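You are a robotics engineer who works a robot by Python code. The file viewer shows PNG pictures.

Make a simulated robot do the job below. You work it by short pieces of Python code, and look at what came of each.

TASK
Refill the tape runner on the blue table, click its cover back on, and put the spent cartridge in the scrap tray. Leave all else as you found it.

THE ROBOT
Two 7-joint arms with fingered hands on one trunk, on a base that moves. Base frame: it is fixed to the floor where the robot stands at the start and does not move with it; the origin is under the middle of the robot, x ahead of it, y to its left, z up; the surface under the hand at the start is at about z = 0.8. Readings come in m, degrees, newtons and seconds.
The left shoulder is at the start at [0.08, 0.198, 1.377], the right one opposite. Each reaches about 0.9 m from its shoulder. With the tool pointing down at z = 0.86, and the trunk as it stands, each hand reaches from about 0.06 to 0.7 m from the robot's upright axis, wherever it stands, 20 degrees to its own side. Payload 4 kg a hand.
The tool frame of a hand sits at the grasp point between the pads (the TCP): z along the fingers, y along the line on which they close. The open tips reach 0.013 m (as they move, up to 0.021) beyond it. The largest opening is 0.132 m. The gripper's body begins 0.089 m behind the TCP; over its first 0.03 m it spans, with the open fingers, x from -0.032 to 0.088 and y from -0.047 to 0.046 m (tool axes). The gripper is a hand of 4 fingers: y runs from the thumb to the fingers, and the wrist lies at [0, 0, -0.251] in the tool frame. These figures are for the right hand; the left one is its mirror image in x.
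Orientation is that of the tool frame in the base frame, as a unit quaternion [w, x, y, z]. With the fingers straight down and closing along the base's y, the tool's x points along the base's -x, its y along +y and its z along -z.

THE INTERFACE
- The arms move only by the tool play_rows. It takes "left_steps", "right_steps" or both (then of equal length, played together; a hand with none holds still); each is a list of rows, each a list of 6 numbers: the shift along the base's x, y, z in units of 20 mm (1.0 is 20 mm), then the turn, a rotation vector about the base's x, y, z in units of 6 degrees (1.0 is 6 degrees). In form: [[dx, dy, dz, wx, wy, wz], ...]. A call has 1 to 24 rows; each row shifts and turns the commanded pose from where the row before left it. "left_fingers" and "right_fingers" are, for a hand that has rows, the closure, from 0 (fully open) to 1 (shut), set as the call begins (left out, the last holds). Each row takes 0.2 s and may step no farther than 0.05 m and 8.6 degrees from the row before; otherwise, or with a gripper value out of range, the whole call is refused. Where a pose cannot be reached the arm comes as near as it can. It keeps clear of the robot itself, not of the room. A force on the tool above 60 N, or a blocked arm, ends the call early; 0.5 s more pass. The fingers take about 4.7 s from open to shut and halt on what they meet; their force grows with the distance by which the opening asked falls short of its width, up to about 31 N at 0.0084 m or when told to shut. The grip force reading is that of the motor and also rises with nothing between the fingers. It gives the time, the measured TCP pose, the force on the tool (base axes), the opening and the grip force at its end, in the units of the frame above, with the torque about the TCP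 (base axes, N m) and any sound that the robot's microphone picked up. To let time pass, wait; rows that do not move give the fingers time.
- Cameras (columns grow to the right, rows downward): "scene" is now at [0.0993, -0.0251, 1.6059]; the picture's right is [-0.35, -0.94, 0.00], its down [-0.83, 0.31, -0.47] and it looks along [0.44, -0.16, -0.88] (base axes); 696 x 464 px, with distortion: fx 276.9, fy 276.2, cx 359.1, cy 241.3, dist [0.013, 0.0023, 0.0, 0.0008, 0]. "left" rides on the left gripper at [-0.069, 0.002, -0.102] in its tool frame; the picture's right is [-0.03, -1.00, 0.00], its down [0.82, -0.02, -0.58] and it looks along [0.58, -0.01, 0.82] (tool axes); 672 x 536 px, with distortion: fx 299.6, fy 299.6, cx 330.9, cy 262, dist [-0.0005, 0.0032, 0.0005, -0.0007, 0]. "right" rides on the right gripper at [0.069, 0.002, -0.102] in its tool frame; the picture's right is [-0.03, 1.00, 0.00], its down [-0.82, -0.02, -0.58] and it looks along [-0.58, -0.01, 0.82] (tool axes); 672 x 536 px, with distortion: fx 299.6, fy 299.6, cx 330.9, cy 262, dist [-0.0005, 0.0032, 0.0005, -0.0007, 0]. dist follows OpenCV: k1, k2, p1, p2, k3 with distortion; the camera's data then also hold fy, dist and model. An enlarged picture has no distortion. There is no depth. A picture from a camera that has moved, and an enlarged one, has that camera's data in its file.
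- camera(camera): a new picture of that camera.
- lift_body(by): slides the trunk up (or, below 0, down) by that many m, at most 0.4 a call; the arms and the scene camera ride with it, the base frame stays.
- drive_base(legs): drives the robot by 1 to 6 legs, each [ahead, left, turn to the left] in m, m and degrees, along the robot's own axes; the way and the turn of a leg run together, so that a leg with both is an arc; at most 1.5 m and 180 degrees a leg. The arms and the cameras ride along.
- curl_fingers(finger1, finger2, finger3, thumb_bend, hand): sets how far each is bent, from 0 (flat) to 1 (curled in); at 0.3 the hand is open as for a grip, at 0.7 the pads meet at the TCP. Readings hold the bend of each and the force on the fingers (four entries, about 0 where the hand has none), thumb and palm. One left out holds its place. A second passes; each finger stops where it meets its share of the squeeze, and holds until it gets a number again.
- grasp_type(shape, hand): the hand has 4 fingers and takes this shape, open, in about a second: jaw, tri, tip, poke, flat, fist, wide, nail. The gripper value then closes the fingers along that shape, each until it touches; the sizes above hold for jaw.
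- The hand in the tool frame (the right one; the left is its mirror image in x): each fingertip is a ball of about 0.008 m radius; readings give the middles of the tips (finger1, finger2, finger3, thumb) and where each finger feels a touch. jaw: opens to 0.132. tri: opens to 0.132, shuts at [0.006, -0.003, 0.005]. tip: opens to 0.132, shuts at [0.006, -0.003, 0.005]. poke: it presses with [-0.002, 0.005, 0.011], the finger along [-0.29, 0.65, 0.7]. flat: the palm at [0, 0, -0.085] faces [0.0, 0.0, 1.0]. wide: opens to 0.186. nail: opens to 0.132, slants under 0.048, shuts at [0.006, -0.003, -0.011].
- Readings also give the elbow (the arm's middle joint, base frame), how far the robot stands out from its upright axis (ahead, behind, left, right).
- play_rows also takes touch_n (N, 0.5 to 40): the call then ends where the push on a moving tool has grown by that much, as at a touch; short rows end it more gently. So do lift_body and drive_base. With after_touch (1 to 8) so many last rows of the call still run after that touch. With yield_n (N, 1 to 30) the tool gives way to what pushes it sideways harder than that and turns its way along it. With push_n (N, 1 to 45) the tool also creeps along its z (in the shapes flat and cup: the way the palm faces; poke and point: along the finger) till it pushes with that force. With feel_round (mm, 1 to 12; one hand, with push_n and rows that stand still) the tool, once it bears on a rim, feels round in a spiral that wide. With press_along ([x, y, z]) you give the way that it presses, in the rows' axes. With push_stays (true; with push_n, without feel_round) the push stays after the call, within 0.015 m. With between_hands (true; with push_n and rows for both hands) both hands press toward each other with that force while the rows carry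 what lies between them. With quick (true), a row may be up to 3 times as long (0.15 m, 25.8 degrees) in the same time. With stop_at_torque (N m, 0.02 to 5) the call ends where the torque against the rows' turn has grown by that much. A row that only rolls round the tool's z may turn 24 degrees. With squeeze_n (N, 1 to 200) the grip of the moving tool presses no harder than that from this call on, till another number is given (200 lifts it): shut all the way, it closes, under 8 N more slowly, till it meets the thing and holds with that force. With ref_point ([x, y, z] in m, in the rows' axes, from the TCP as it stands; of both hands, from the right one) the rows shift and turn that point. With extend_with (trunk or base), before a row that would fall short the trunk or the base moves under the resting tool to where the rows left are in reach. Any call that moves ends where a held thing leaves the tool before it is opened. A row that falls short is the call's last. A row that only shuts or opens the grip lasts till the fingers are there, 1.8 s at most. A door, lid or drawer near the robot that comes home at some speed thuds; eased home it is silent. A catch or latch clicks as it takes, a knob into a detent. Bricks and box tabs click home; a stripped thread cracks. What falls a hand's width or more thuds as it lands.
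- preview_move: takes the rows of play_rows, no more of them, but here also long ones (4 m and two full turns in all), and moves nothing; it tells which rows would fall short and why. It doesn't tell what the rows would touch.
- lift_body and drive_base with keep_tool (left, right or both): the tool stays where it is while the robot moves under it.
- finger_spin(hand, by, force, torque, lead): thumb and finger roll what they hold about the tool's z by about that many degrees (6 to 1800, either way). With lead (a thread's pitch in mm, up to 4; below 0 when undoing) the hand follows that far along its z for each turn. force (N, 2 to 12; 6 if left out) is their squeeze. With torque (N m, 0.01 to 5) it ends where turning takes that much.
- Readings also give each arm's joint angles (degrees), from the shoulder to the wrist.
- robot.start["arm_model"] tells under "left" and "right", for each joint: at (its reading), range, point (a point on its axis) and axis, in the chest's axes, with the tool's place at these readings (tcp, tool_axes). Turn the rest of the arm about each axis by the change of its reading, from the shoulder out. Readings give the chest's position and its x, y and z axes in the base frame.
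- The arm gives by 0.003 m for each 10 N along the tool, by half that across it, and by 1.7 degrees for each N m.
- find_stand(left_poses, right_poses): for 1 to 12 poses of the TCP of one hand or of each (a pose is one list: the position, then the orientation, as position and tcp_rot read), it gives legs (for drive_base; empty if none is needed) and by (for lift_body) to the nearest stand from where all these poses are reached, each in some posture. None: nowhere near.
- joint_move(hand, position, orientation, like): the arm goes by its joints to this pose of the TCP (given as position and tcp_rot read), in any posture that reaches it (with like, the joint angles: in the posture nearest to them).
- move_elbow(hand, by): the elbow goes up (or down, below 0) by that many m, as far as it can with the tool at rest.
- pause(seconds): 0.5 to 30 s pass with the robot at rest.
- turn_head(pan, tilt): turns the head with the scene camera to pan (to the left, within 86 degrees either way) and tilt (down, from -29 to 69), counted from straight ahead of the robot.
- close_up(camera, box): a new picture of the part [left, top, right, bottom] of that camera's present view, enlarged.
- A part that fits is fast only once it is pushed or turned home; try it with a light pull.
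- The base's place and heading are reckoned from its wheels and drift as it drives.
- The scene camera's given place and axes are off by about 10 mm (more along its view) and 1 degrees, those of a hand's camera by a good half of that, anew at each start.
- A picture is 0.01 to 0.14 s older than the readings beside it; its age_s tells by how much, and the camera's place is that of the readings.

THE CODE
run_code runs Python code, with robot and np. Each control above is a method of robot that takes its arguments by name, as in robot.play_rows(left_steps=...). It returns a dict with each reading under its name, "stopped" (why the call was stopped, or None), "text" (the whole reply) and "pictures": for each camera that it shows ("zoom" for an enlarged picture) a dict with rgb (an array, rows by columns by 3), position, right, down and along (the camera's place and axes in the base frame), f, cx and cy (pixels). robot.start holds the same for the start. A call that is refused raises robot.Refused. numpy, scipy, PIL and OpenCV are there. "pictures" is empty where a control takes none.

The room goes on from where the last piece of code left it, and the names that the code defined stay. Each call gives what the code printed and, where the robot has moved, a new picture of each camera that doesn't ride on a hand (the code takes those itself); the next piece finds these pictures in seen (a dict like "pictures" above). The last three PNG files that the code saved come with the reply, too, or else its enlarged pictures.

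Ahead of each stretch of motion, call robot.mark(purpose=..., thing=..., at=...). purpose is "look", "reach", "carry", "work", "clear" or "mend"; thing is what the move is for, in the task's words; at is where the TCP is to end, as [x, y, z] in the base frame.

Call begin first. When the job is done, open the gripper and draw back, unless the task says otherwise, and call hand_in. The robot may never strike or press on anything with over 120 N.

Request:
begin()

```text
The code runs in /workdir/runs/start0.
t: 0.0
left_position: [0.4798, 0.1474, 0.9146]
left_tcp_rot: [-0.001, 0.0, 1.0, 0.001]
left_contact_force: [-0.2, -0.7, -0.7]
left_torque: [0.02, -0.03, 0.0]
left_finger_gap: 0.1317
left_grasp_force: 0.1
left_shape: jaw
left_bend: [0.3, 0.3, 0.3, 0.3]
left_finger forces: [0.1, 0.1, 0.0, 0.1, 0.1, 0.0]
left_fingertips: [[-0.0178, 0.0736, 0.005], [0.0183, 0.0736, 0.0054], [0.018, -0.0733, 0.005], [-0.0177, -0.0738, 0.0042]]
left_joint angles: [-7.2, -3.2, 33.6, 82.4, 119.7, 148.1, -143.1]
left_elbow: [0.1841, 0.1849, 1.0845]
right_position: [0.3621, -0.1433, 1.0318]
right_tcp_rot: [0.001, 0.0, 1.0, 0.0]
right_contact_force: [0.0, 0.5, -0.2]
right_torque: [0.0, -0.01, 0.03]
right_finger_gap: 0.1321
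right_grasp_force: 0.0
right_shape: jaw
right_bend: [0.3, 0.3, 0.3, 0.3]
right_finger forces: [0.1, 0.0, 0.1, 0.1, 0.0, 0.0]
right_fingertips: [[0.0174, 0.0739, 0.005], [-0.0184, 0.0744, 0.0057], [-0.0184, -0.0739, 0.0058], [0.0176, -0.0733, 0.0054]]
right_joint angles: [-11.0, -54.0, 93.3, 78.7, 105.8, 163.9, 26.8]
right_elbow: [0.0798, -0.1996, 1.1719]
trunk travel left (down, up): [-0.787, 0.053]
robot x, y, heading: [-0.0021, 0.0008, -0.3]
stands out: [0.575, 0.275, 0.275, 0.286]
chest position: [0.0023, -0.0006, 1.376]
chest axes: [[1.0, 0.0, -0.0015], [0.0, 1.0, 0.0001], [0.0015, -0.0001, 1.0]]
head pan, tilt: [-20.4, 62.0]
at 0 s; pictures: scene
```

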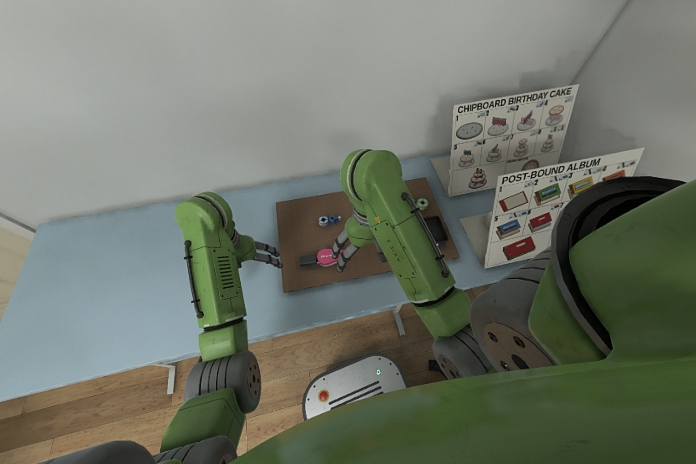

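```python
from PIL import Image
import json
def save(p,name,scale=1):
    im=Image.fromarray(np.asarray(p['rgb']).astype(np.uint8))
    if scale!=1: im=im.resize((int(im.width*scale),int(im.height*scale)),Image.LANCZOS)
    im.save(name)
print(robot.start.keys())
z=robot.close_up(camera='scene',box=[270,170,470,303])
print(z['text']); 
p=z['pictures']['zoom']; print({k:v for k,v in p.items() if k!='rgb'}, p['rgb'].shape)
save(p,'a.png')
r=robot.camera(camera='right'); save(r['pictures']['right'],'b.png')
l=robot.camera(camera='left'); save(l['pictures']['left'],'c.png')
print({k:v for k,v in r['pictures']['right'].items() if k!='rgb'})
print({k:v for k,v in l['pictures']['left'].items() if k!='rgb'})
```

```text
dict_keys(['stopped', 'text', 't', 'left_position', 'left_tcp_rot', 'left_contact_force', 'left_torque', 'left_finger_gap', 'left_grasp_force', 'left_shape', 'left_bend', 'left_finger forces', 'left_fingertips', 'left_joint angles', 'left_elbow', 'right_position', 'right_tcp_rot', 'right_contact_force', 'right_torque', 'right_finger_gap', 'right_grasp_force', 'right_shape', 'right_bend', 'right_finger forces', 'right_fingertips', 'right_joint angles', 'right_elbow', 'trunk travel left (down, up)', 'robot x, y, heading', 'stands out', 'chest position', 'chest axes', 'head pan, tilt', 'pictures', 'arm_model'])
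3.45 times; it has an f, cx and cy of its own
{'position': array([ 0.0993, -0.0251,  1.6059]), 'right': array([-3.489e-01, -9.372e-01,  4.000e-04]), 'down': array([-0.828 ,  0.308 , -0.4685]), 'along': array([ 0.4389, -0.1638, -0.8835]), 'f': 955.3, 'cx': 310.9, 'cy': 246.5, 'age_s': 0.031} (460, 696, 3)
{'position': array([ 0.2914, -0.1413,  1.1337]), 'right': array([0.0269, 0.9997, 0.0015]), 'down': array([ 0.8156, -0.0228,  0.5781]), 'along': array([ 0.578 , -0.0144, -0.8159]), 'f': 299.6, 'cx': 330.9, 'cy': 262.0, 'fy': 299.6, 'dist': array([-0.0005,  0.0032,  0.0005, -0.0007,  0.    ]), 'model': 'radial', 'age_s': 0.028}
{'position': array([0.5475, 0.1483, 1.0171]), 'right': array([ 2.510e-02, -9.997e-01, -3.000e-04]), 'down': array([-0.8163, -0.0207,  0.5773]), 'along': array([-0.5771, -0.0142, -0.8166]), 'f': 299.6, 'cx': 330.9, 'cy': 262.0, 'fy': 299.6, 'dist': array([-0.0005,  0.0032,  0.0005, -0.0007,  0.    ]), 'model': 'radial', 'age_s': 0.046}
at 0 s; pictures: a.png, b.png, c.png
```

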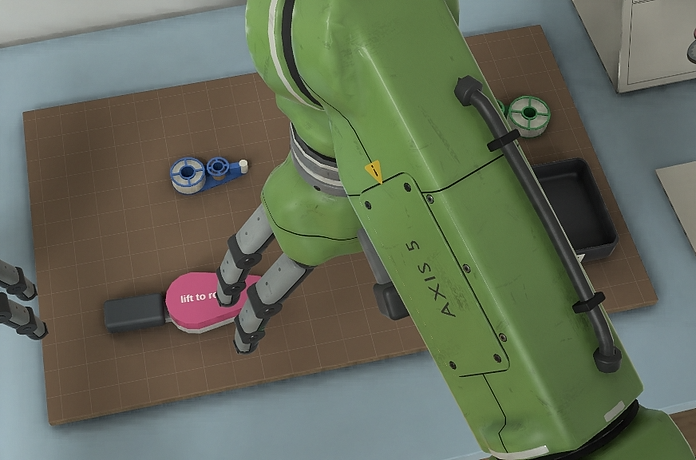

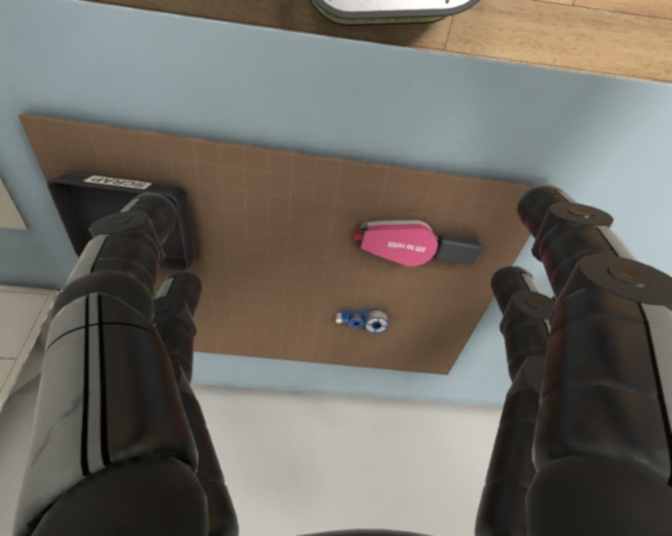

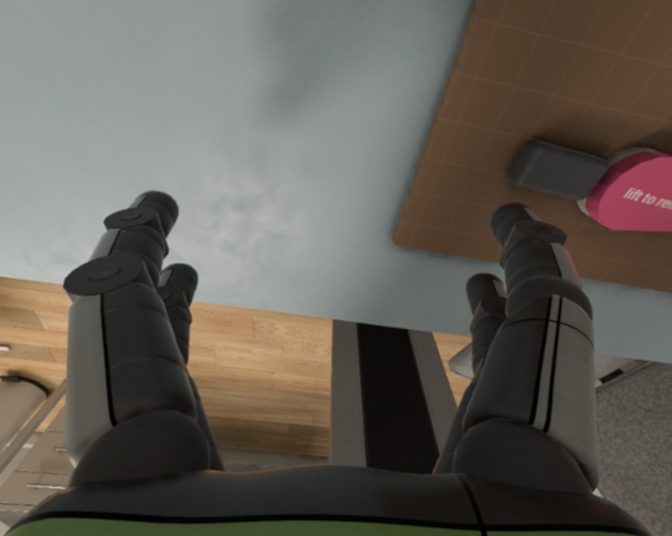

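```python
def zoom(cam,box,name=None):
    z=robot.close_up(camera=cam,box=box); p=z['pictures']['zoom']
    if name: save(p,name)
    return p
zr1=zoom('right',[345,190,490,305],'a.png')
zr2=zoom('right',[315,280,415,360],'b.png')
zl1=zoom('left',[492,110,672,254],'c.png')
```

```text
at 0 s; pictures: a.png, b.png, c.png
```

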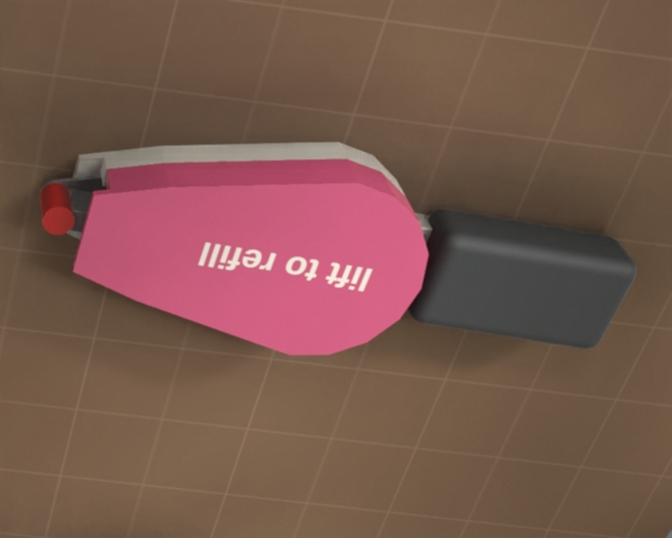

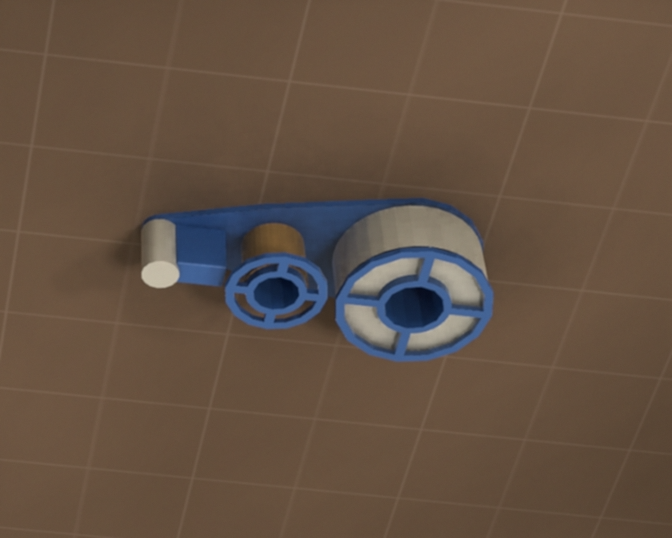

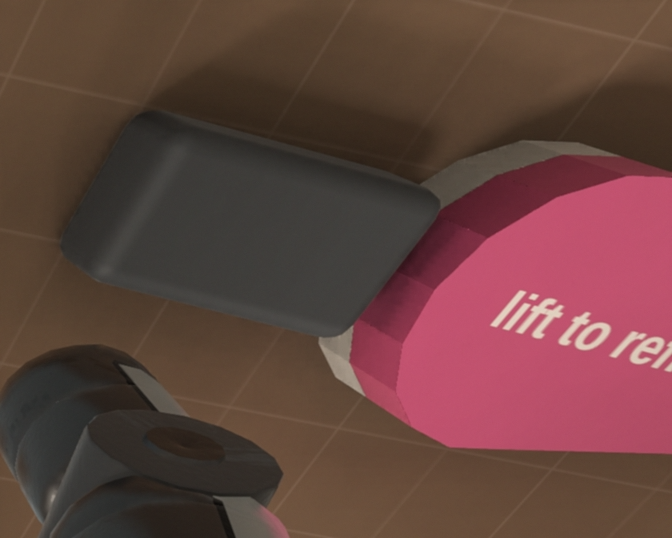

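```python
zs1=zoom('scene',[305,200,365,240],'a.png')
zs2=zoom('scene',[290,235,360,282],'b.png')
zs3=zoom('scene',[390,180,480,255],'c.png')
```

```text
at 0 s; pictures: a.png, b.png, c.png
```

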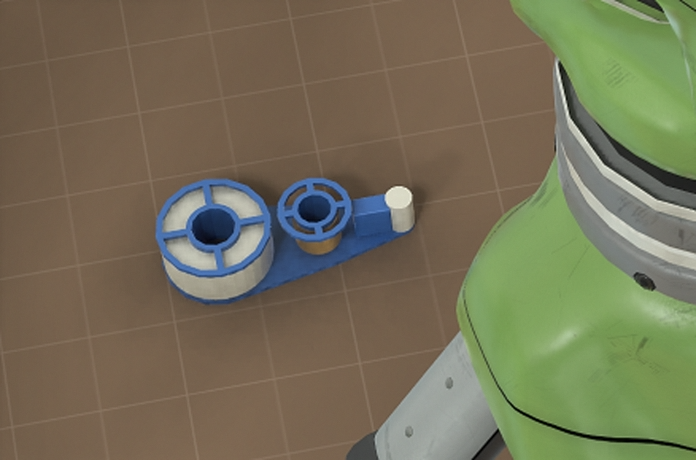

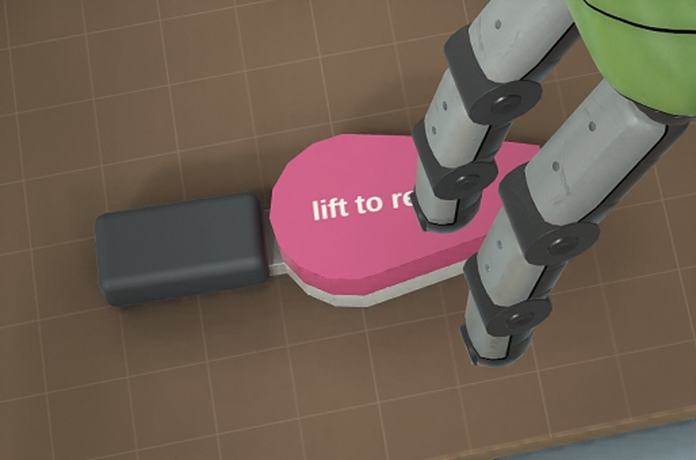

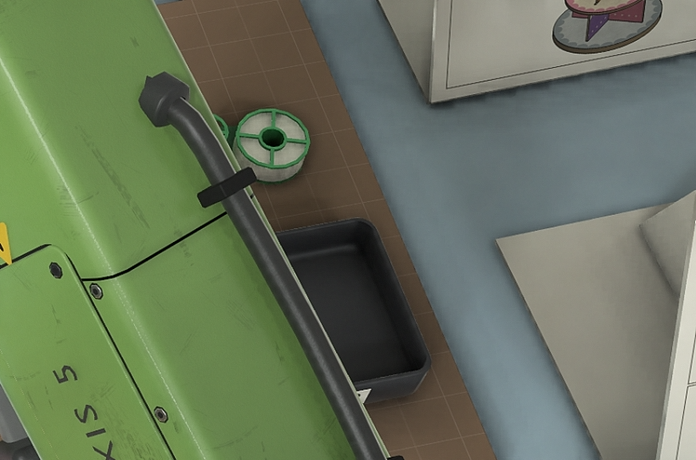

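```python
import cv2
from scipy.spatial.transform import Rotation as Rot
np.set_printoptions(precision=4,suppress=True,linewidth=150)
def ray(p,u,v):
    fx=p['f']; fy=p.get('fy',fx)
    if 'dist' in p:
        K=np.array([[fx,0,p['cx']],[0,fy,p['cy']],[0,0,1.]])
        x,y=cv2.undistortPoints(np.array([[[u,v]]],float),K,np.array(p['dist'],float))[0,0]
    else: x,y=(u-p['cx'])/fx,(v-p['cy'])/fy
    d=x*np.array(p['right'])+y*np.array(p['down'])+np.array(p['along'])
    return np.array(p['position'],float),d/np.linalg.norm(d)
def onz(p,u,v,z):
    o,d=ray(p,u,v); return o+d*(z-o[2])/d[2]
def tri(*obs):
    A=np.zeros((3,3));b=np.zeros(3);rs=[]
    for p,u,v in obs:
        o,d=ray(p,u,v);M=np.eye(3)-np.outer(d,d);A+=M;b+=M@o;rs.append((o,M))
    x=np.linalg.solve(A,b); return x,[round(float(np.linalg.norm(M@(x-o))),4) for o,M in rs]
def proj(p,X):
    X=np.atleast_2d(X)-np.array(p['position'])
    x=X@np.array(p['right']);y=X@np.array(p['down']);z=X@np.array(p['along'])
    x=x/z;y=y/z
    if 'dist' in p:
        k1,k2,p1,p2,k3=p['dist'];r2=x*x+y*y;s=1+k1*r2+k2*r2*r2
        x,y=x*s+2*p1*x*y+p2*(r2+2*x*x),y*s+p1*(r2+2*y*y)+2*p2*x*y
    return np.c_[x*p['f']+p['cx'],y*p.get('fy',p['f'])+p['cy']]
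R0=r['pictures']['right'];L0=l['pictures']['left'];S0=robot.start['pictures']['scene'];SZ=p
print('roller',tri((zr2,160,274),(zs1,398,197)))
print('big',tri((zr2,414,305),(zs1,213,227)))
print('small',tri((zr2,276,292),(zs1,313,209)))
print('mat far left',tri((R0,448,374),(SZ,23,112)))
print('mat near right',tri((R0,19,114),(SZ,657,301)))
print('mat near left',tri((L0,392,243),(SZ,50,424)))
print('l of lift top',tri((zr1,366,291),(zs2,314,200),(zl1,524,292)))
print('l of lift bot',tri((zr1,371,269),(zs2,316,221),(zl1,493,325)))
for nm,pp,u,v in [('R',R0,448,374),('S',SZ,23,112),('R',R0,19,114),('S',SZ,657,301),('L',L0,392,243),('S',SZ,50,424)]:
    print(nm,onz(pp,u,v,0.803))
print(robot.start['arm_model'])
```

```text
roller (array([ 0.5719, -0.1363,  0.8655]), [0.0024, 0.0024])
big (array([ 0.5838, -0.0864,  0.8621]), [0.0036, 0.0036])
small (array([ 0.5776, -0.1137,  0.8645]), [0.0031, 0.0031])
mat far left (array([0.7226, 0.0416, 0.8403]), [0.0054, 0.0054])
mat near right (array([ 0.336 , -0.4574,  0.7971]), [0.001, 0.001])
mat near left (array([0.4153, 0.0961, 0.802 ]), [0.0027, 0.0027])
l of lift top (array([ 0.4811, -0.0402,  0.8403]), [0.0064, 0.0071, 0.0017])
l of lift bot (array([ 0.4749, -0.0392,  0.8393]), [0.0065, 0.0073, 0.0016])
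R [0.7844 0.0618 0.803 ]
S [0.748  0.0488 0.803 ]
R [ 0.3361 -0.4526  0.803 ]
S [ 0.3333 -0.4537  0.803 ]
L [0.417  0.0939 0.803 ]
S [0.4139 0.0985 0.803 ]
{'left': {'at': [-7.18, -3.21, 33.61, 82.36, 119.74, 148.1, -143.08], 'range': [[-107.0, 107.0], [-66.0, 124.0], [-26.0, 95.0], [2.0, 147.0], [-164.0, 164.0], [-164.0, 164.0], [-172.0, 172.0]], 'point': [[0.0778, 0.1976, 0.1003], [0.078, 0.1976, 0.0002], [0.0689, 0.1988, -0.1675], [0.1842, 0.1843, -0.2939], [0.2874, 0.1713, -0.2892], [0.4771, 0.1474, -0.2086], [0.4772, 0.1474, -0.2786]], 'axis': [[-0.0015, 0.0001, 1.0], [-0.125, -0.9922, -0.0001], [-0.125, -0.9922, -0.0001], [-0.125, -0.9922, -0.0001], [-0.9143, 0.1153, -0.3882], [-0.6932, 0.5203, 0.4987], [-0.002, 0.0002, 1.0]], 'slides': [False, False, False, False, False, False, False], 'tcp': [0.4776, 0.1473, -0.46], 'tool_axes': [[-1.0, 0.0, -0.0019], [0.0, 1.0, -0.0002], [0.002, -0.0002, -1.0]]}, 'right': {'at': [-10.96, -53.96, 93.35, 78.69, 105.81, 163.87, 26.77], 'range': [[-107.0, 107.0], [-66.0, 124.0], [-26.0, 95.0], [2.0, 147.0], [-164.0, 164.0], [-164.0, 164.0], [-172.0, 172.0]], 'point': [[0.0778, -0.1974, 0.1003], [0.078, -0.1974, 0.0003], [-0.0552, -0.2232, -0.0987], [0.0769, -0.1977, -0.2055], [0.1781, -0.1781, -0.1912], [0.3577, -0.1433, -0.0932], [0.3579, -0.1433, -0.1632]], 'axis': [[0.0015, -0.0001, -1.0], [0.1901, -0.9818, 0.0004], [0.1901, -0.9818, 0.0004], [0.1901, -0.9818, 0.0004], [0.8655, 0.1677, 0.472], [0.7742, 0.39, -0.4985], [0.0021, 0.0, -1.0]], 'slides': [False, False, False, False, False, False, False], 'tcp': [0.3582, -0.1433, -0.3446], 'tool_axes': [[-1.0, 0.0, -0.0021], [0.0, 1.0, 0.0], [0.0021, 0.0, -1.0]]}}
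at 0 s; pictures: none, as the robot has not moved
```

```python
def tiles(cam,box,w=112):
    W,H=(696,464) if cam=='scene' else (672,536)
    h=w*H/W; out=[]
    xs=np.arange(box[0],box[2],w*0.95); ys=np.arange(box[1],box[3],h*0.95)
    for y in ys:
        for x in xs:
            x0=min(x,W-w); y0=min(y,H-h)
            out.append(zoom(cam,[int(x0),int(y0),int(x0+w),int(y0+h)]))
    return out
def rect(ps,xr,yr,z,res):
    xs=np.arange(xr[1],xr[0],-res); ys=np.arange(yr[1],yr[0],-res)
    X,Y=np.meshgrid(xs,ys,indexing='ij'); P=np.c_[X.ravel(),Y.ravel(),np.full(X.size,z)]
    out=np.zeros(X.shape+(3,),np.uint8)
    for p in ps:
        uv=proj(p,P).reshape(X.shape+(2,)).astype(np.float32)
        H,W=p['rgb'].shape[:2]
        m=(uv[...,0]>=1)&(uv[...,0]<W-2)&(uv[...,1]>=1)&(uv[...,1]<H-2)&(((P-np.array(p['position']))@np.array(p['along'])).reshape(X.shape)>0)
        im=cv2.remap(np.asarray(p['rgb']).astype(np.uint8),uv[...,0],uv[...,1],cv2.INTER_LINEAR)
        out[m]=im[m]
    return out
import time
t0=time.time()
TS=tiles('scene',[240,170,470,300],116)
TR=tiles('right',[10,100,560,385],168)
TL=tiles('left',[380,0,672,300],168)
print(len(TS),len(TR),len(TL),time.time()-t0)
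for T,n in((TS,'a'),(TR,'b'),(TL,'c')):
    Image.fromarray(rect(T,(0.3,0.8),(-0.55,0.15),0.803,0.0006)).save(n+'.png')
```

```text
6 12 6 14.105306625366211
at 0 s; pictures: a.png, b.png, c.png
```

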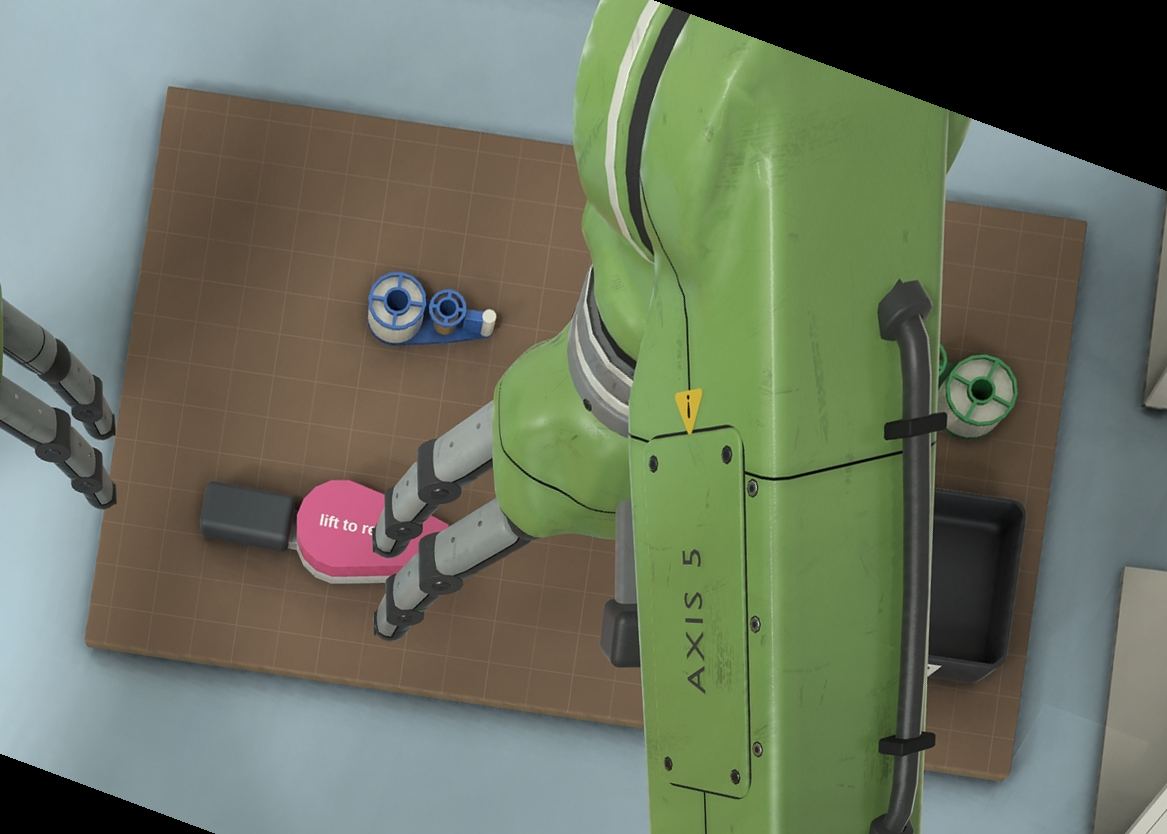

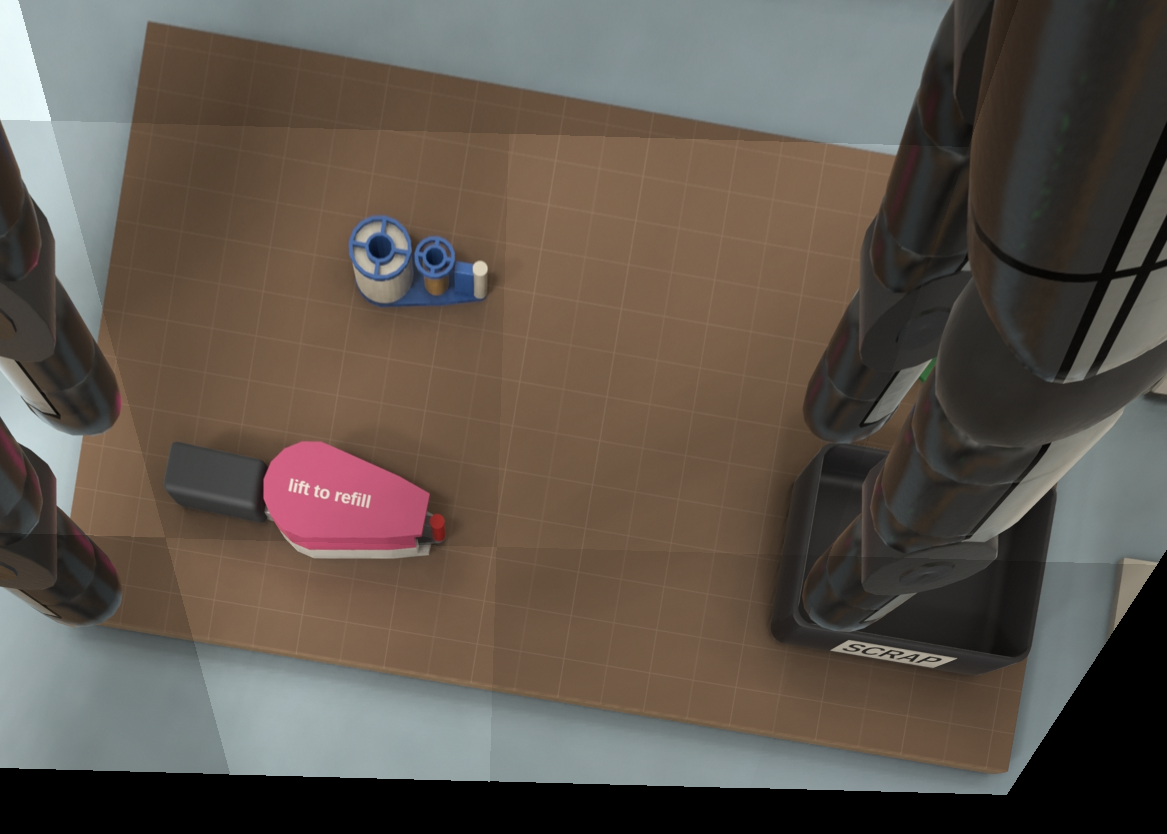

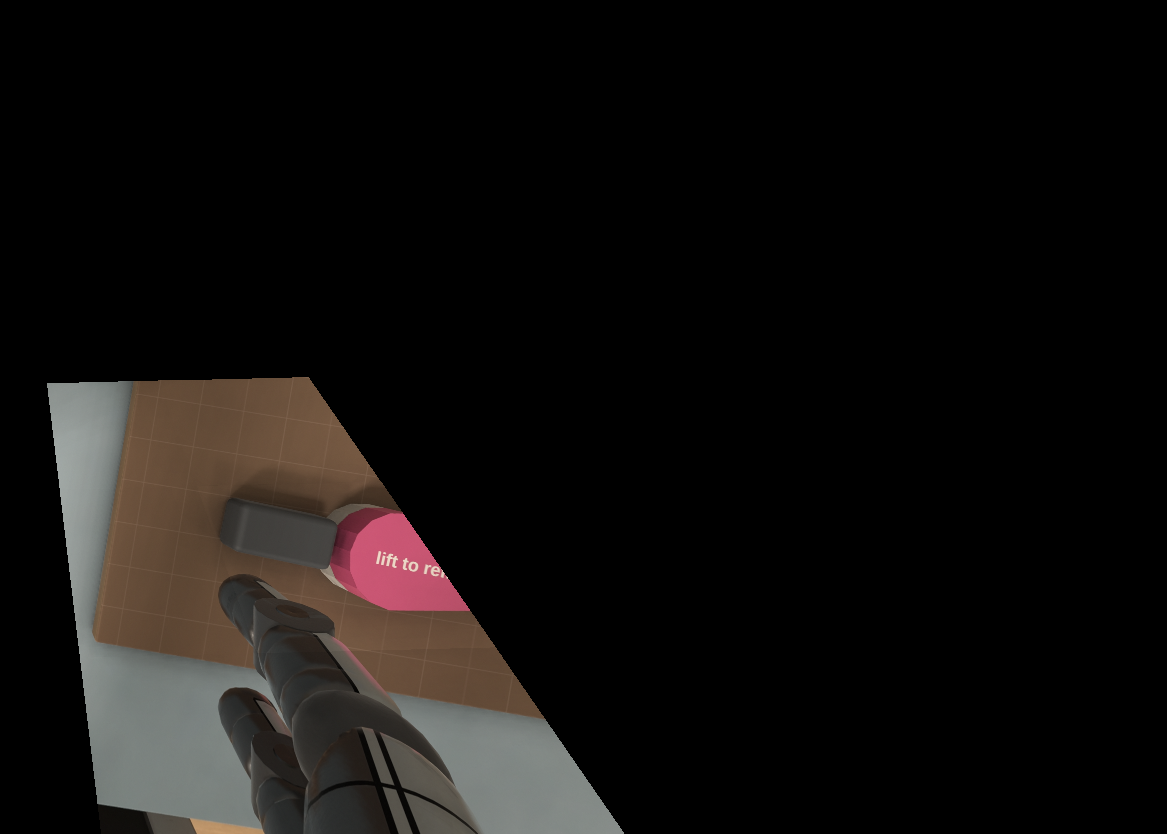

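```python
from scipy.optimize import least_squares
from scipy import ndimage as ndi
CAL={'scene':np.zeros(6),'right':np.zeros(6),'left':np.zeros(6)}
def axes(p):
    M=np.c_[p['right'],p['down'],p['along']]; U,_,Vt=np.linalg.svd(M); return U@Vt
def cor(p,cam=None,c=None):
    if c is None: c=CAL[cam or p['cam']]
    M=axes(p); q=dict(p); q['position']=np.array(p['position'])+M@c[:3]
    M2=M@Rot.from_rotvec(c[3:]).as_matrix(); q['right'],q['down'],q['along']=M2.T
    return q
for T,c in ((TS+[zs1,zs2,zs3,S0,SZ],'scene'),(TR+[zr1,zr2,R0],'right'),(TL+[zl1,L0],'left')):
    for p in T: p['cam']=c
def zoom(cam,box,name=None):
    z=robot.close_up(camera=cam,box=[int(round(b)) for b in box]); p=z['pictures']['zoom']; p['cam']=cam
    if name: save(p,name)
    return p
def pic(cam,name=None):
    p=robot.camera(camera=cam)['pictures'][cam]; p['cam']=cam
    if name: save(p,name)
    return p
def ridge(p,s=1.5,th=0.35):
    im=np.asarray(p['rgb']).astype(np.float32)
    b=cv2.GaussianBlur(im,(0,0),2)
    R,G,B=b[...,0],b[...,1],b[...,2]
    m=(R/G>1.18)&(R/G<1.5)&(G/B>1.12)&(G/B<1.5)&(R>60)
    m=ndi.binary_erosion(m,iterations=7)
    g=np.log(im.mean(2)+5)*100
    gxx=ndi.gaussian_filter(g,s,order=(0,2));gyy=ndi.gaussian_filter(g,s,order=(2,0));gxy=ndi.gaussian_filter(g,s,order=(1,1))
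    c0=ndi.gaussian_filter(np.ones((30,30)),s,order=(0,2))[15,15]; gs=ndi.gaussian_filter(g,s); gxx-=c0*gs; gyy-=c0*gs
    gx=ndi.gaussian_filter(g,s,order=(0,1));gy=ndi.gaussian_filter(g,s,order=(1,0))
    lam=(gxx+gyy)/2-np.sqrt(((gxx-gyy)/2)**2+gxy**2)
    an=0.5*np.arctan2(2*gxy,gxx-gyy)+np.pi/2; nx,ny=np.cos(an),np.sin(an)
    t=-(gx*nx+gy*ny)/np.minimum(lam,-1e-6)
    k=m&(lam<-th)&(np.abs(t)<0.55)
    v,u=np.nonzero(k)
    return np.c_[u+(t*nx)[k],v+(t*ny)[k],nx[k],ny[k]]
def onzv(p,uv,z):
    x=(uv[:,0]-p['cx'])/p['f'];y=(uv[:,1]-p['cy'])/p.get('fy',p['f'])
    d=np.outer(x,p['right'])+np.outer(y,p['down'])+np.array(p['along']);o=np.array(p['position'])
    return o+d*((z-o[2])/d[:,2])[:,None]
def gridpts(T,n=2500):
    # merge into one normalised pinhole view
    base={k:T[0][k] for k in('position','right','down','along','cam')};base.update(f=1.,cx=0.,cy=0.)
    A=[]
    for p in T:
        q=ridge(p); q[:,0]=(q[:,0]-p['cx'])/p['f']; q[:,1]=(q[:,1]-p['cy'])/p['f']; A.append(q)
    A=np.vstack(A); 
    if len(A)>n: A=A[np.random.RandomState(0).choice(len(A),n,replace=False)]
    a=onzv(base,A[:,:2],0.805);b=onzv(base,A[:,:2]+1e-4*np.c_[-A[:,3],A[:,2]],0.805)
    an=np.degrees(np.arctan2((b-a)[:,1],(b-a)[:,0]))+8.3
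    d0=np.abs((an+90)%180-90); kind=np.where(d0<10,1,np.where(d0>80,0,-1)) # 1: runs along mat x => const mat y
    k=kind>=0
    return dict(p=base,uv=A[k,:2],kind=kind[k])
GS,GR,GL=gridpts(TS),gridpts(TR,5000),gridpts(TL)
img=np.zeros((834,1167,3),np.uint8)
for G,c in((GS,(255,80,80)),(GR,(80,255,80)),(GL,(80,160,255))):
    P=onzv(G['p'],G['uv'],0.803);print(len(P))
    for x,y,_ in P: cv2.circle(img,(int((0.15-y)/.0006),int((0.8-x)/.0006)),1,c,-1)
Image.fromarray(img).save('a.png')
```

```text
2398
4695
2291
at 0 s; pictures: a.png
```

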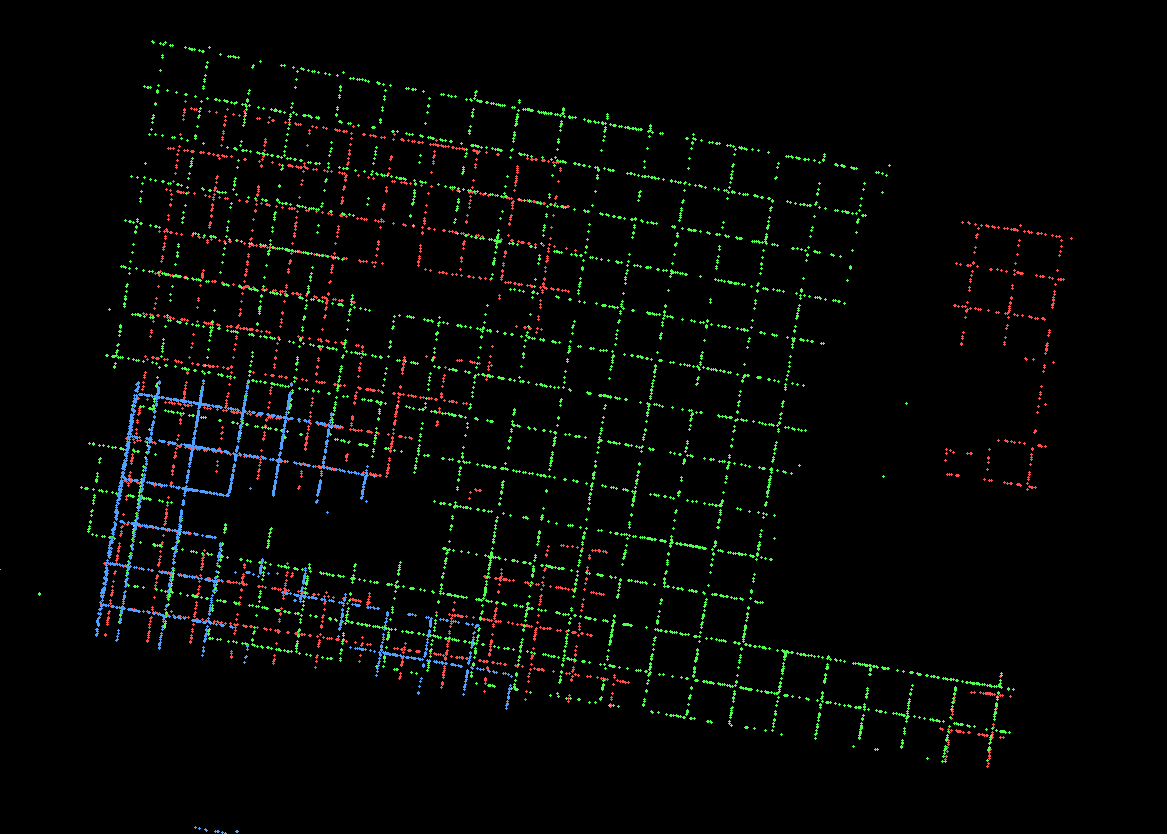

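```python
def rp(G,col,row):
    return proj(G['p'],np.array([0.8-row*.0006,0.15-col*.0006,0.803]))
seeds=[(GS,rp(GS,109,607),0,0),(GS,rp(GS,184,108),12,0),(GS,rp(GS,992,732),0,-21),(GS,rp(GS,1062,236),12,-21),
(GR,rp(GR,163,43),12,0),(GR,rp(GR,994,731),0,-21),(GR,rp(GR,90,533),1,0),(GR,rp(GR,866,168),12,-16),
(GL,rp(GL,124,608),0,0),(GL,rp(GL,156,397),5,0),(GL,rp(GL,287,418),5,-3),(GL,rp(GL,468,666),0,-8)]
def matxy(G,uv,c,m):
    P=onzv(cor(G['p'],c=c),uv,m[3])[:,:2]-m[:2]
    cs,sn=np.cos(m[2]),np.sin(m[2])
    return np.c_[P[:,0]*cs+P[:,1]*sn,-P[:,0]*sn+P[:,1]*cs]
CI={'scene':0,'right':1,'left':2}
sig=np.r_[[.007,.007,.012],np.radians([.8]*3),[.004,.004,.006],np.radians([.5]*3),[.004,.004,.006],np.radians([.5]*3)]
def unp(x,G): i=CI[G['p']['cam']]; return x[6*i:6*i+6]
def f0(x):
    m=x[18:];r=[x[:18]/sig,[(m[4]-.025)/.0003,(m[5]-.025)/.0003]]
    for G,uv,i,j in seeds: r.append((matxy(G,uv,unp(x,G),m)[0]-np.array([i*m[4],j*m[5]]))/.001)
    return np.concatenate(r)
x=np.r_[np.zeros(18),0.436,0.085,np.radians(-8.3),0.806,.025,.025]
s=least_squares(f0,x,x_scale=0.01);x=s.x;print(s.fun[20:]);print(x[18:])
def assign(G,x):
    m=x[18:];q=matxy(G,G['uv'],unp(x,G),m);k=G['kind'];v=q[np.arange(len(k)),k];sp=m[4:6][k]
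    G['idx']=np.round(v/sp);G['ok']=np.abs(v-G['idx']*sp)<0.003
def gres(G,x):
    m=x[18:];o=G['ok'];q=matxy(G,G['uv'][o],unp(x,G),m);k=G['kind'][o]
    return q[np.arange(len(k)),k]-G['idx'][o]*m[4:6][k]
GG=[GS,GR,GL]
def f1(x):
    m=x[18:];r=[x[:18]/sig,[(m[4]-.025)/.001,(m[5]-.025)/.001]]
    for G in GG:
        e=gres(G,x)/0.0002; r.append(np.sign(e)*np.sqrt(np.log1p(e*e))*np.sqrt(200/len(e)))
    return np.concatenate(r)
for it in range(2):
    for G in GG: assign(G,x)
    s=least_squares(f1,x,x_scale=0.01);x=s.x
for G in GG: print(G['ok'].mean(),np.median(np.abs(gres(G,x))))
for c,i in CI.items(): CAL[c]=x[6*i:6*i+6].copy(); print(c,CAL[c][:3],np.degrees(CAL[c][3:]))
print(x[18:]*[1,1,57.296,1,1000,1000]); print(np.sqrt(np.diag(np.linalg.inv(s.jac.T@s.jac))))
XC=x.copy()
def T3(*obs): return tri(*[(cor(p),u,v) for p,u,v in obs])
print('roller',T3((zr2,160,274),(zs1,398,197)))
print('big',T3((zr2,414,305),(zs1,213,227)))
print('small',T3((zr2,276,292),(zs1,313,209)))
print('l of lift top',T3((zr1,366,291),(zs2,314,200),(zl1,524,292)))
print('l of lift bot',T3((zr1,371,269),(zs2,316,221),(zl1,493,325)))
```

```text
[-0.6676  0.419   0.3728 -0.2158  1.0386 -0.1791 -0.7171 -0.068   0.3924  0.3042 -1.0079 -0.4327  0.3641 -0.7626  0.218   1.0279  0.9807 -0.2784
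 -0.3872  0.7793 -0.4552 -0.4652 -0.1313 -0.1288]
[ 0.4403  0.0813 -0.1579  0.8155  0.0249  0.025 ]
0.9745621351125938 8.532168377001562e-05
0.9729499467518636 8.15786158955556e-05
0.8302051505892624 0.00010120093122900631
scene [-0.0058  0.0055  0.0104] [0.7425 0.1789 0.6495]
right [-0.0001 -0.0007  0.0055] [ 0.6253 -0.3946 -0.5522]
left [ 0.0018  0.0029 -0.0071] [-0.2037 -0.7412 -0.773 ]
[ 0.4401  0.0808 -9.0273  0.8174 24.7812 24.7747]
[0.0032 0.003  0.0073 0.0007 0.0025 0.0046 0.003  0.0031 0.0036 0.0004 0.003  0.0043 0.0032 0.0035 0.0033 0.0009 0.0031 0.0043 0.0029 0.0028 0.0052
 0.0043 0.0003 0.0003]
roller (array([ 0.5996, -0.1403,  0.8316]), [0.0, 0.0])
big (array([ 0.608 , -0.0873,  0.8331]), [0.0, 0.0])
small (array([ 0.6037, -0.1161,  0.8329]), [0.0002, 0.0002])
l of lift top (array([ 0.4825, -0.0426,  0.8397]), [0.0006, 0.0005, 0.0003])
l of lift bot (array([ 0.4762, -0.0416,  0.8388]), [0.0002, 0.0004, 0.0003])
at 0 s; pictures: none, as the robot has not moved
```

```python
def Rq(q): return Rot.from_quat([q[1],q[2],q[3],q[0]])
ST=robot.start
def tips(st,h): return np.array(st[h+'_position'])+Rq(st[h+'_tcp_rot']).apply(np.array(st[h+'_fingertips']))
def f1(x):
    m=x[18:];r=[x[:18]/sig,[(m[4]-.025)/.00002,(m[5]-.025)/.00002]]
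    for G in GG:
        e=gres(G,x)/0.0002; r.append(np.sign(e)*np.sqrt(np.log1p(e*e))*np.sqrt(200/len(e)))
    return np.concatenate(r)
s=least_squares(f1,XC,x_scale=0.01);XC=s.x.copy()
for c,i in CI.items(): CAL[c]=XC[6*i:6*i+6].copy(); print(c,CAL[c][:3],np.degrees(CAL[c][3:]))
print(XC[18:]*[1,1,57.296,1,1000,1000])
def drawballs(p,P,rad=0.008):
    q=cor(p);im=np.ascontiguousarray(p['rgb']).astype(np.uint8).copy()
    for X in P:
        d=X-q['position'];L=np.linalg.norm(d);d/=L;a=np.cross(d,[0.3,0.5,0.1]);a/=np.linalg.norm(a);b=np.cross(d,a)
        t=np.linspace(0,2*np.pi,40);uv=proj(q,X+rad*(np.outer(np.cos(t),a)+np.outer(np.sin(t),b)))
        cv2.polylines(im,[np.round(uv*16).astype(np.int32)],True,(255,255,0),1,cv2.LINE_AA,4)
    return im
a=zoom('scene',[250,235,310,275]);b=zoom('scene',[315,238,375,278])
Image.fromarray(np.vstack([drawballs(a,tips(ST,'left')),drawballs(b,tips(ST,'right'))])).save('a.png')
a=zoom('right',[90,180,270,324]);b=zoom('right',[450,175,630,319])
Image.fromarray(np.hstack([drawballs(a,tips(ST,'right')),drawballs(b,tips(ST,'right'))])).save('b.png')
a=zoom('left',[90,180,270,324]);b=zoom('left',[420,185,600,329])
Image.fromarray(np.hstack([drawballs(a,tips(ST,'left')),drawballs(b,tips(ST,'left'))])).save('c.png')
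```

```text
scene [-0.0048  0.0055  0.005 ] [0.74   0.1858 0.6598]
right [-0.0013 -0.0012  0.0044] [ 0.627  -0.4011 -0.5422]
left [ 0.0005  0.0017 -0.0076] [-0.2027 -0.7469 -0.763 ]
[ 0.4404  0.0816 -9.0394  0.8152 25.0022 24.9966]
at 0 s; pictures: a.png, b.png, c.png
```

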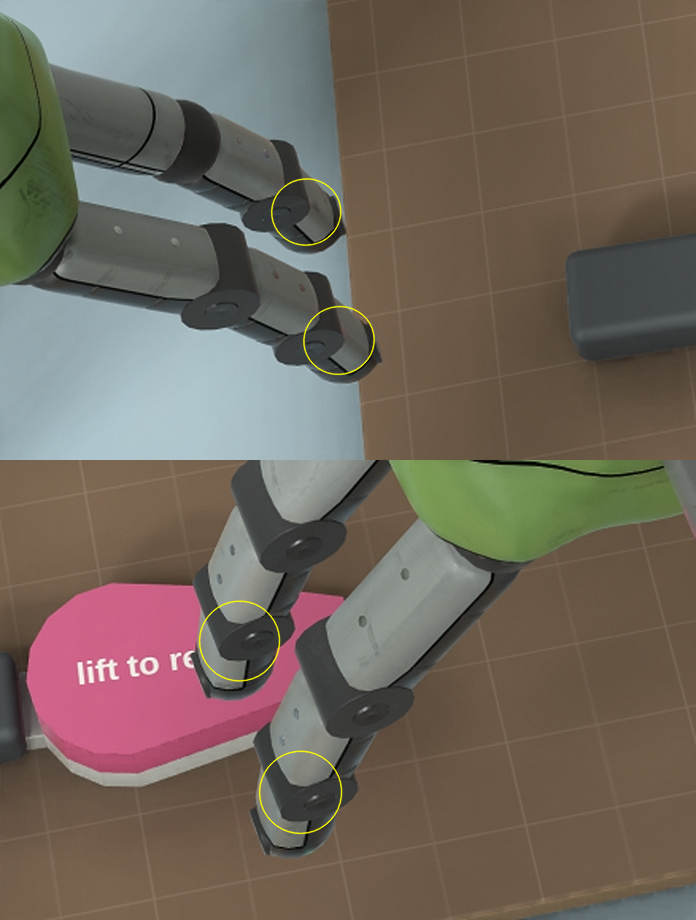

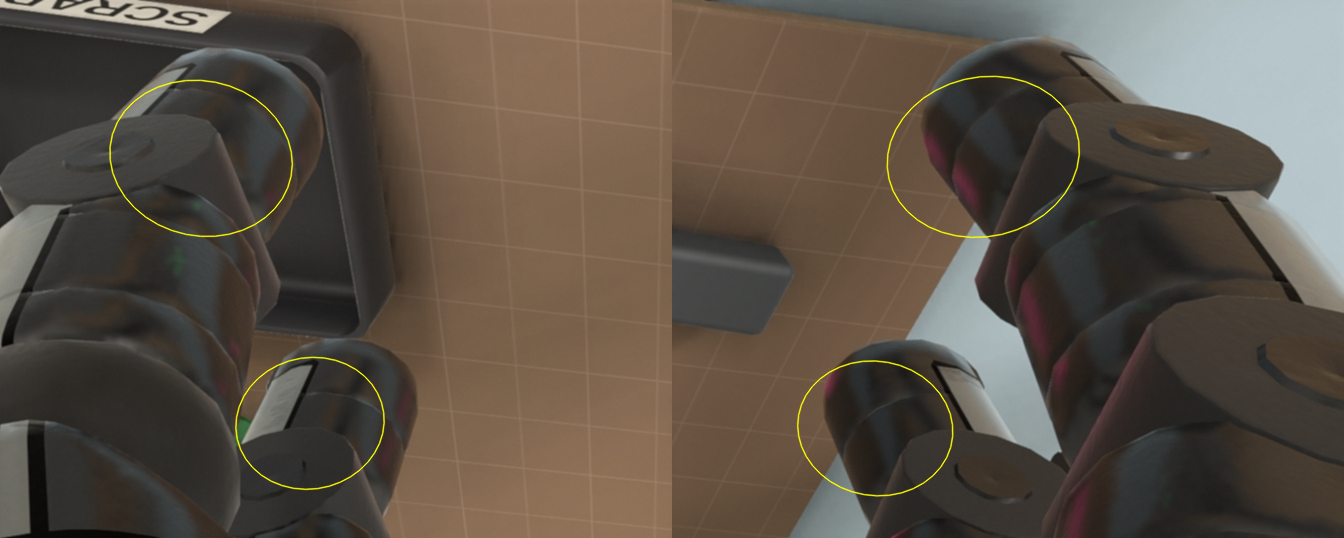

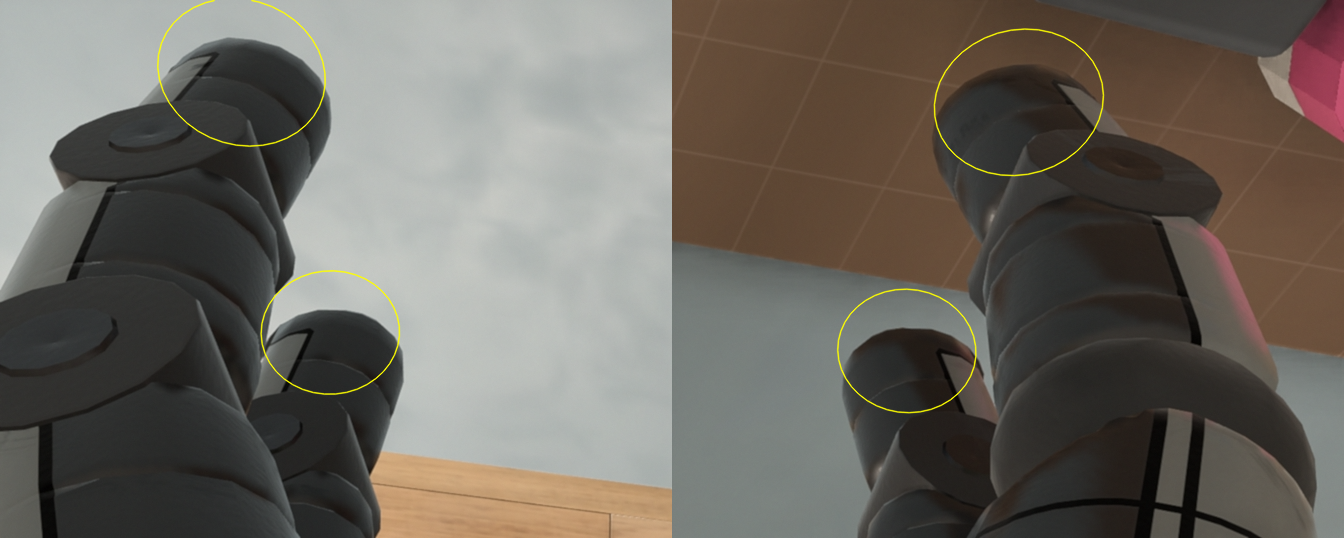

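```python
fr_a=zoom('right',[90,180,270,324]);fr_b=zoom('right',[450,175,630,319])
fl_a=zoom('left',[90,180,270,324]);fl_b=zoom('left',[420,185,600,329])
fs_a=zoom('scene',[250,235,310,275]);fs_b=zoom('scene',[315,238,375,278])
NOM=np.array([[0.018,0.0738,0.005],[-0.018,0.0738,0.005],[-0.018,-0.0738,0.005],[0.018,-0.0738,0.005]])
def tool2b(st,h,P): return np.array(st[h+'_position'])+Rq(st[h+'_tcp_rot']).apply(P)
TRp=tool2b(ST,'right',NOM);TLp=tool2b(ST,'left',NOM)
def sh(L): return [(u-672,v) for u,v in L]
SIL=[(fr_a,TRp,[(180,53),(215,47),(255,54),(290,72),(312,95),(322,125)]),
(fr_a,TRp,[(310,343),(340,338),(375,345),(400,360),(414,382),(417,405)]),
(fr_b,TRp,sh([(922,115),(930,85),(955,58),(990,42),(1025,37),(1055,41)])),
(fr_b,TRp,sh([(824,402),(829,375),(848,354),(880,342),(912,340),(940,346)])),
(fl_a,TLp,[(195,44),(230,38),(270,45),(305,65),(325,90),(331,115)]),
(fl_a,TLp,[(300,316),(330,310),(365,316),(390,333),(402,355),(403,375)]),
(fl_b,TLp,sh([(932,140),(940,110),(965,83),(1000,68),(1030,64),(1060,70)])),
(fl_b,TLp,sh([(841,385),(847,358),(868,338),(900,328),(935,332)]))]
SIL2=[]
for p,P,L in SIL:
    uv=proj(p,P);i=np.argmin(np.linalg.norm(uv-np.mean(L,0)-[0,50],axis=1));SIL2.append((p,P[i],L))
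def silres(p,X,L,c,rad):
    q=cor(p,c=c);out=[]
    for u,v in L:
        o,d=ray(q,u,v);w=X-o;out.append(np.linalg.norm(w-d*(w@d))-rad)
    return np.array(out)
for cam in('right','left'):
  for rad in (0.008,0.0085):
    f=lambda c:np.concatenate([c/sig[6:12]]+[silres(p,X,L,c,rad)/0.0003 for p,X,L in SIL2 if p['cam']==cam])
    s=least_squares(f,np.zeros(6),x_scale=.01);print(cam,rad,s.x[:3],np.degrees(s.x[3:]),np.std(s.fun[6:])*.3)
def f2(x):
    r=[f1(x[:24]),[(x[24]-.008)/.0005]]
    for p,X,L in SIL2: i=CI[p['cam']];r.append(silres(p,X,L,x[6*i:6*i+6],x[24])/.0004)
    return np.concatenate(r)
s=least_squares(f2,np.r_[XC,.008],x_scale=0.01);X2=s.x.copy()
for c,i in CI.items(): print(c,X2[6*i:6*i+3],np.degrees(X2[6*i+3:6*i+6]))
print(X2[18:]*[1,1,57.296,1,1000,1000,1000]);print(s.fun[-47:]*.4)
for G in GG: print(G['ok'].mean(),np.median(np.abs(gres(G,X2[:24]))))
```

```text
right 0.008 [-0.005   0.0029  0.0039] [ 1.1194 -0.4135 -0.4455] 0.2868063259675124
right 0.0085 [-0.0049  0.0022  0.0045] [ 1.0605 -0.457  -0.4567] 0.24240133633295102
left 0.008 [-0.0013 -0.0013 -0.0081] [ 0.499  -0.3077 -0.6656] 0.24116215316197864
left 0.0085 [-0.0013 -0.0021 -0.0075] [ 0.4154 -0.3237 -0.6608] 0.1755003783433293
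scene [-0.0051 -0.0018  0.0027] [0.4485 0.2566 0.6874]
right [-0.0049  0.0019  0.0058] [ 0.794  -0.1955 -0.4911]
left [-0.0002 -0.0028 -0.008 ] [-0.0905 -0.4773 -0.547 ]
[ 0.4444  0.0812 -9.1066  0.813  25.0777 25.1789  8.3527]
[-0.5069 -0.2367  0.1289  0.681   1.0941  1.1454 -0.8093 -0.3679  0.3228  1.0811  1.449   1.5095 -0.0362  0.361   0.3814  0.1067 -0.1386 -0.3537
 -0.1441  0.0891 -0.0417 -0.4512 -0.4995 -0.3444  0.2079  0.0993  0.1423  0.3887  0.5741  0.4669 -0.532  -0.4734 -0.0826  0.3553  0.5465  0.4935
 -0.7624 -0.6769 -0.6136 -0.5016 -0.1463  0.1524 -0.6485 -0.6542 -0.9052 -0.9642 -0.6603]
0.9745621351125938 9.540887471250203e-05
0.9729499467518636 0.00012972970626656116
0.8302051505892624 7.949503087928758e-05
at 0 s; pictures: 044_zoom.png, 045_zoom.png, 046_zoom.png
```

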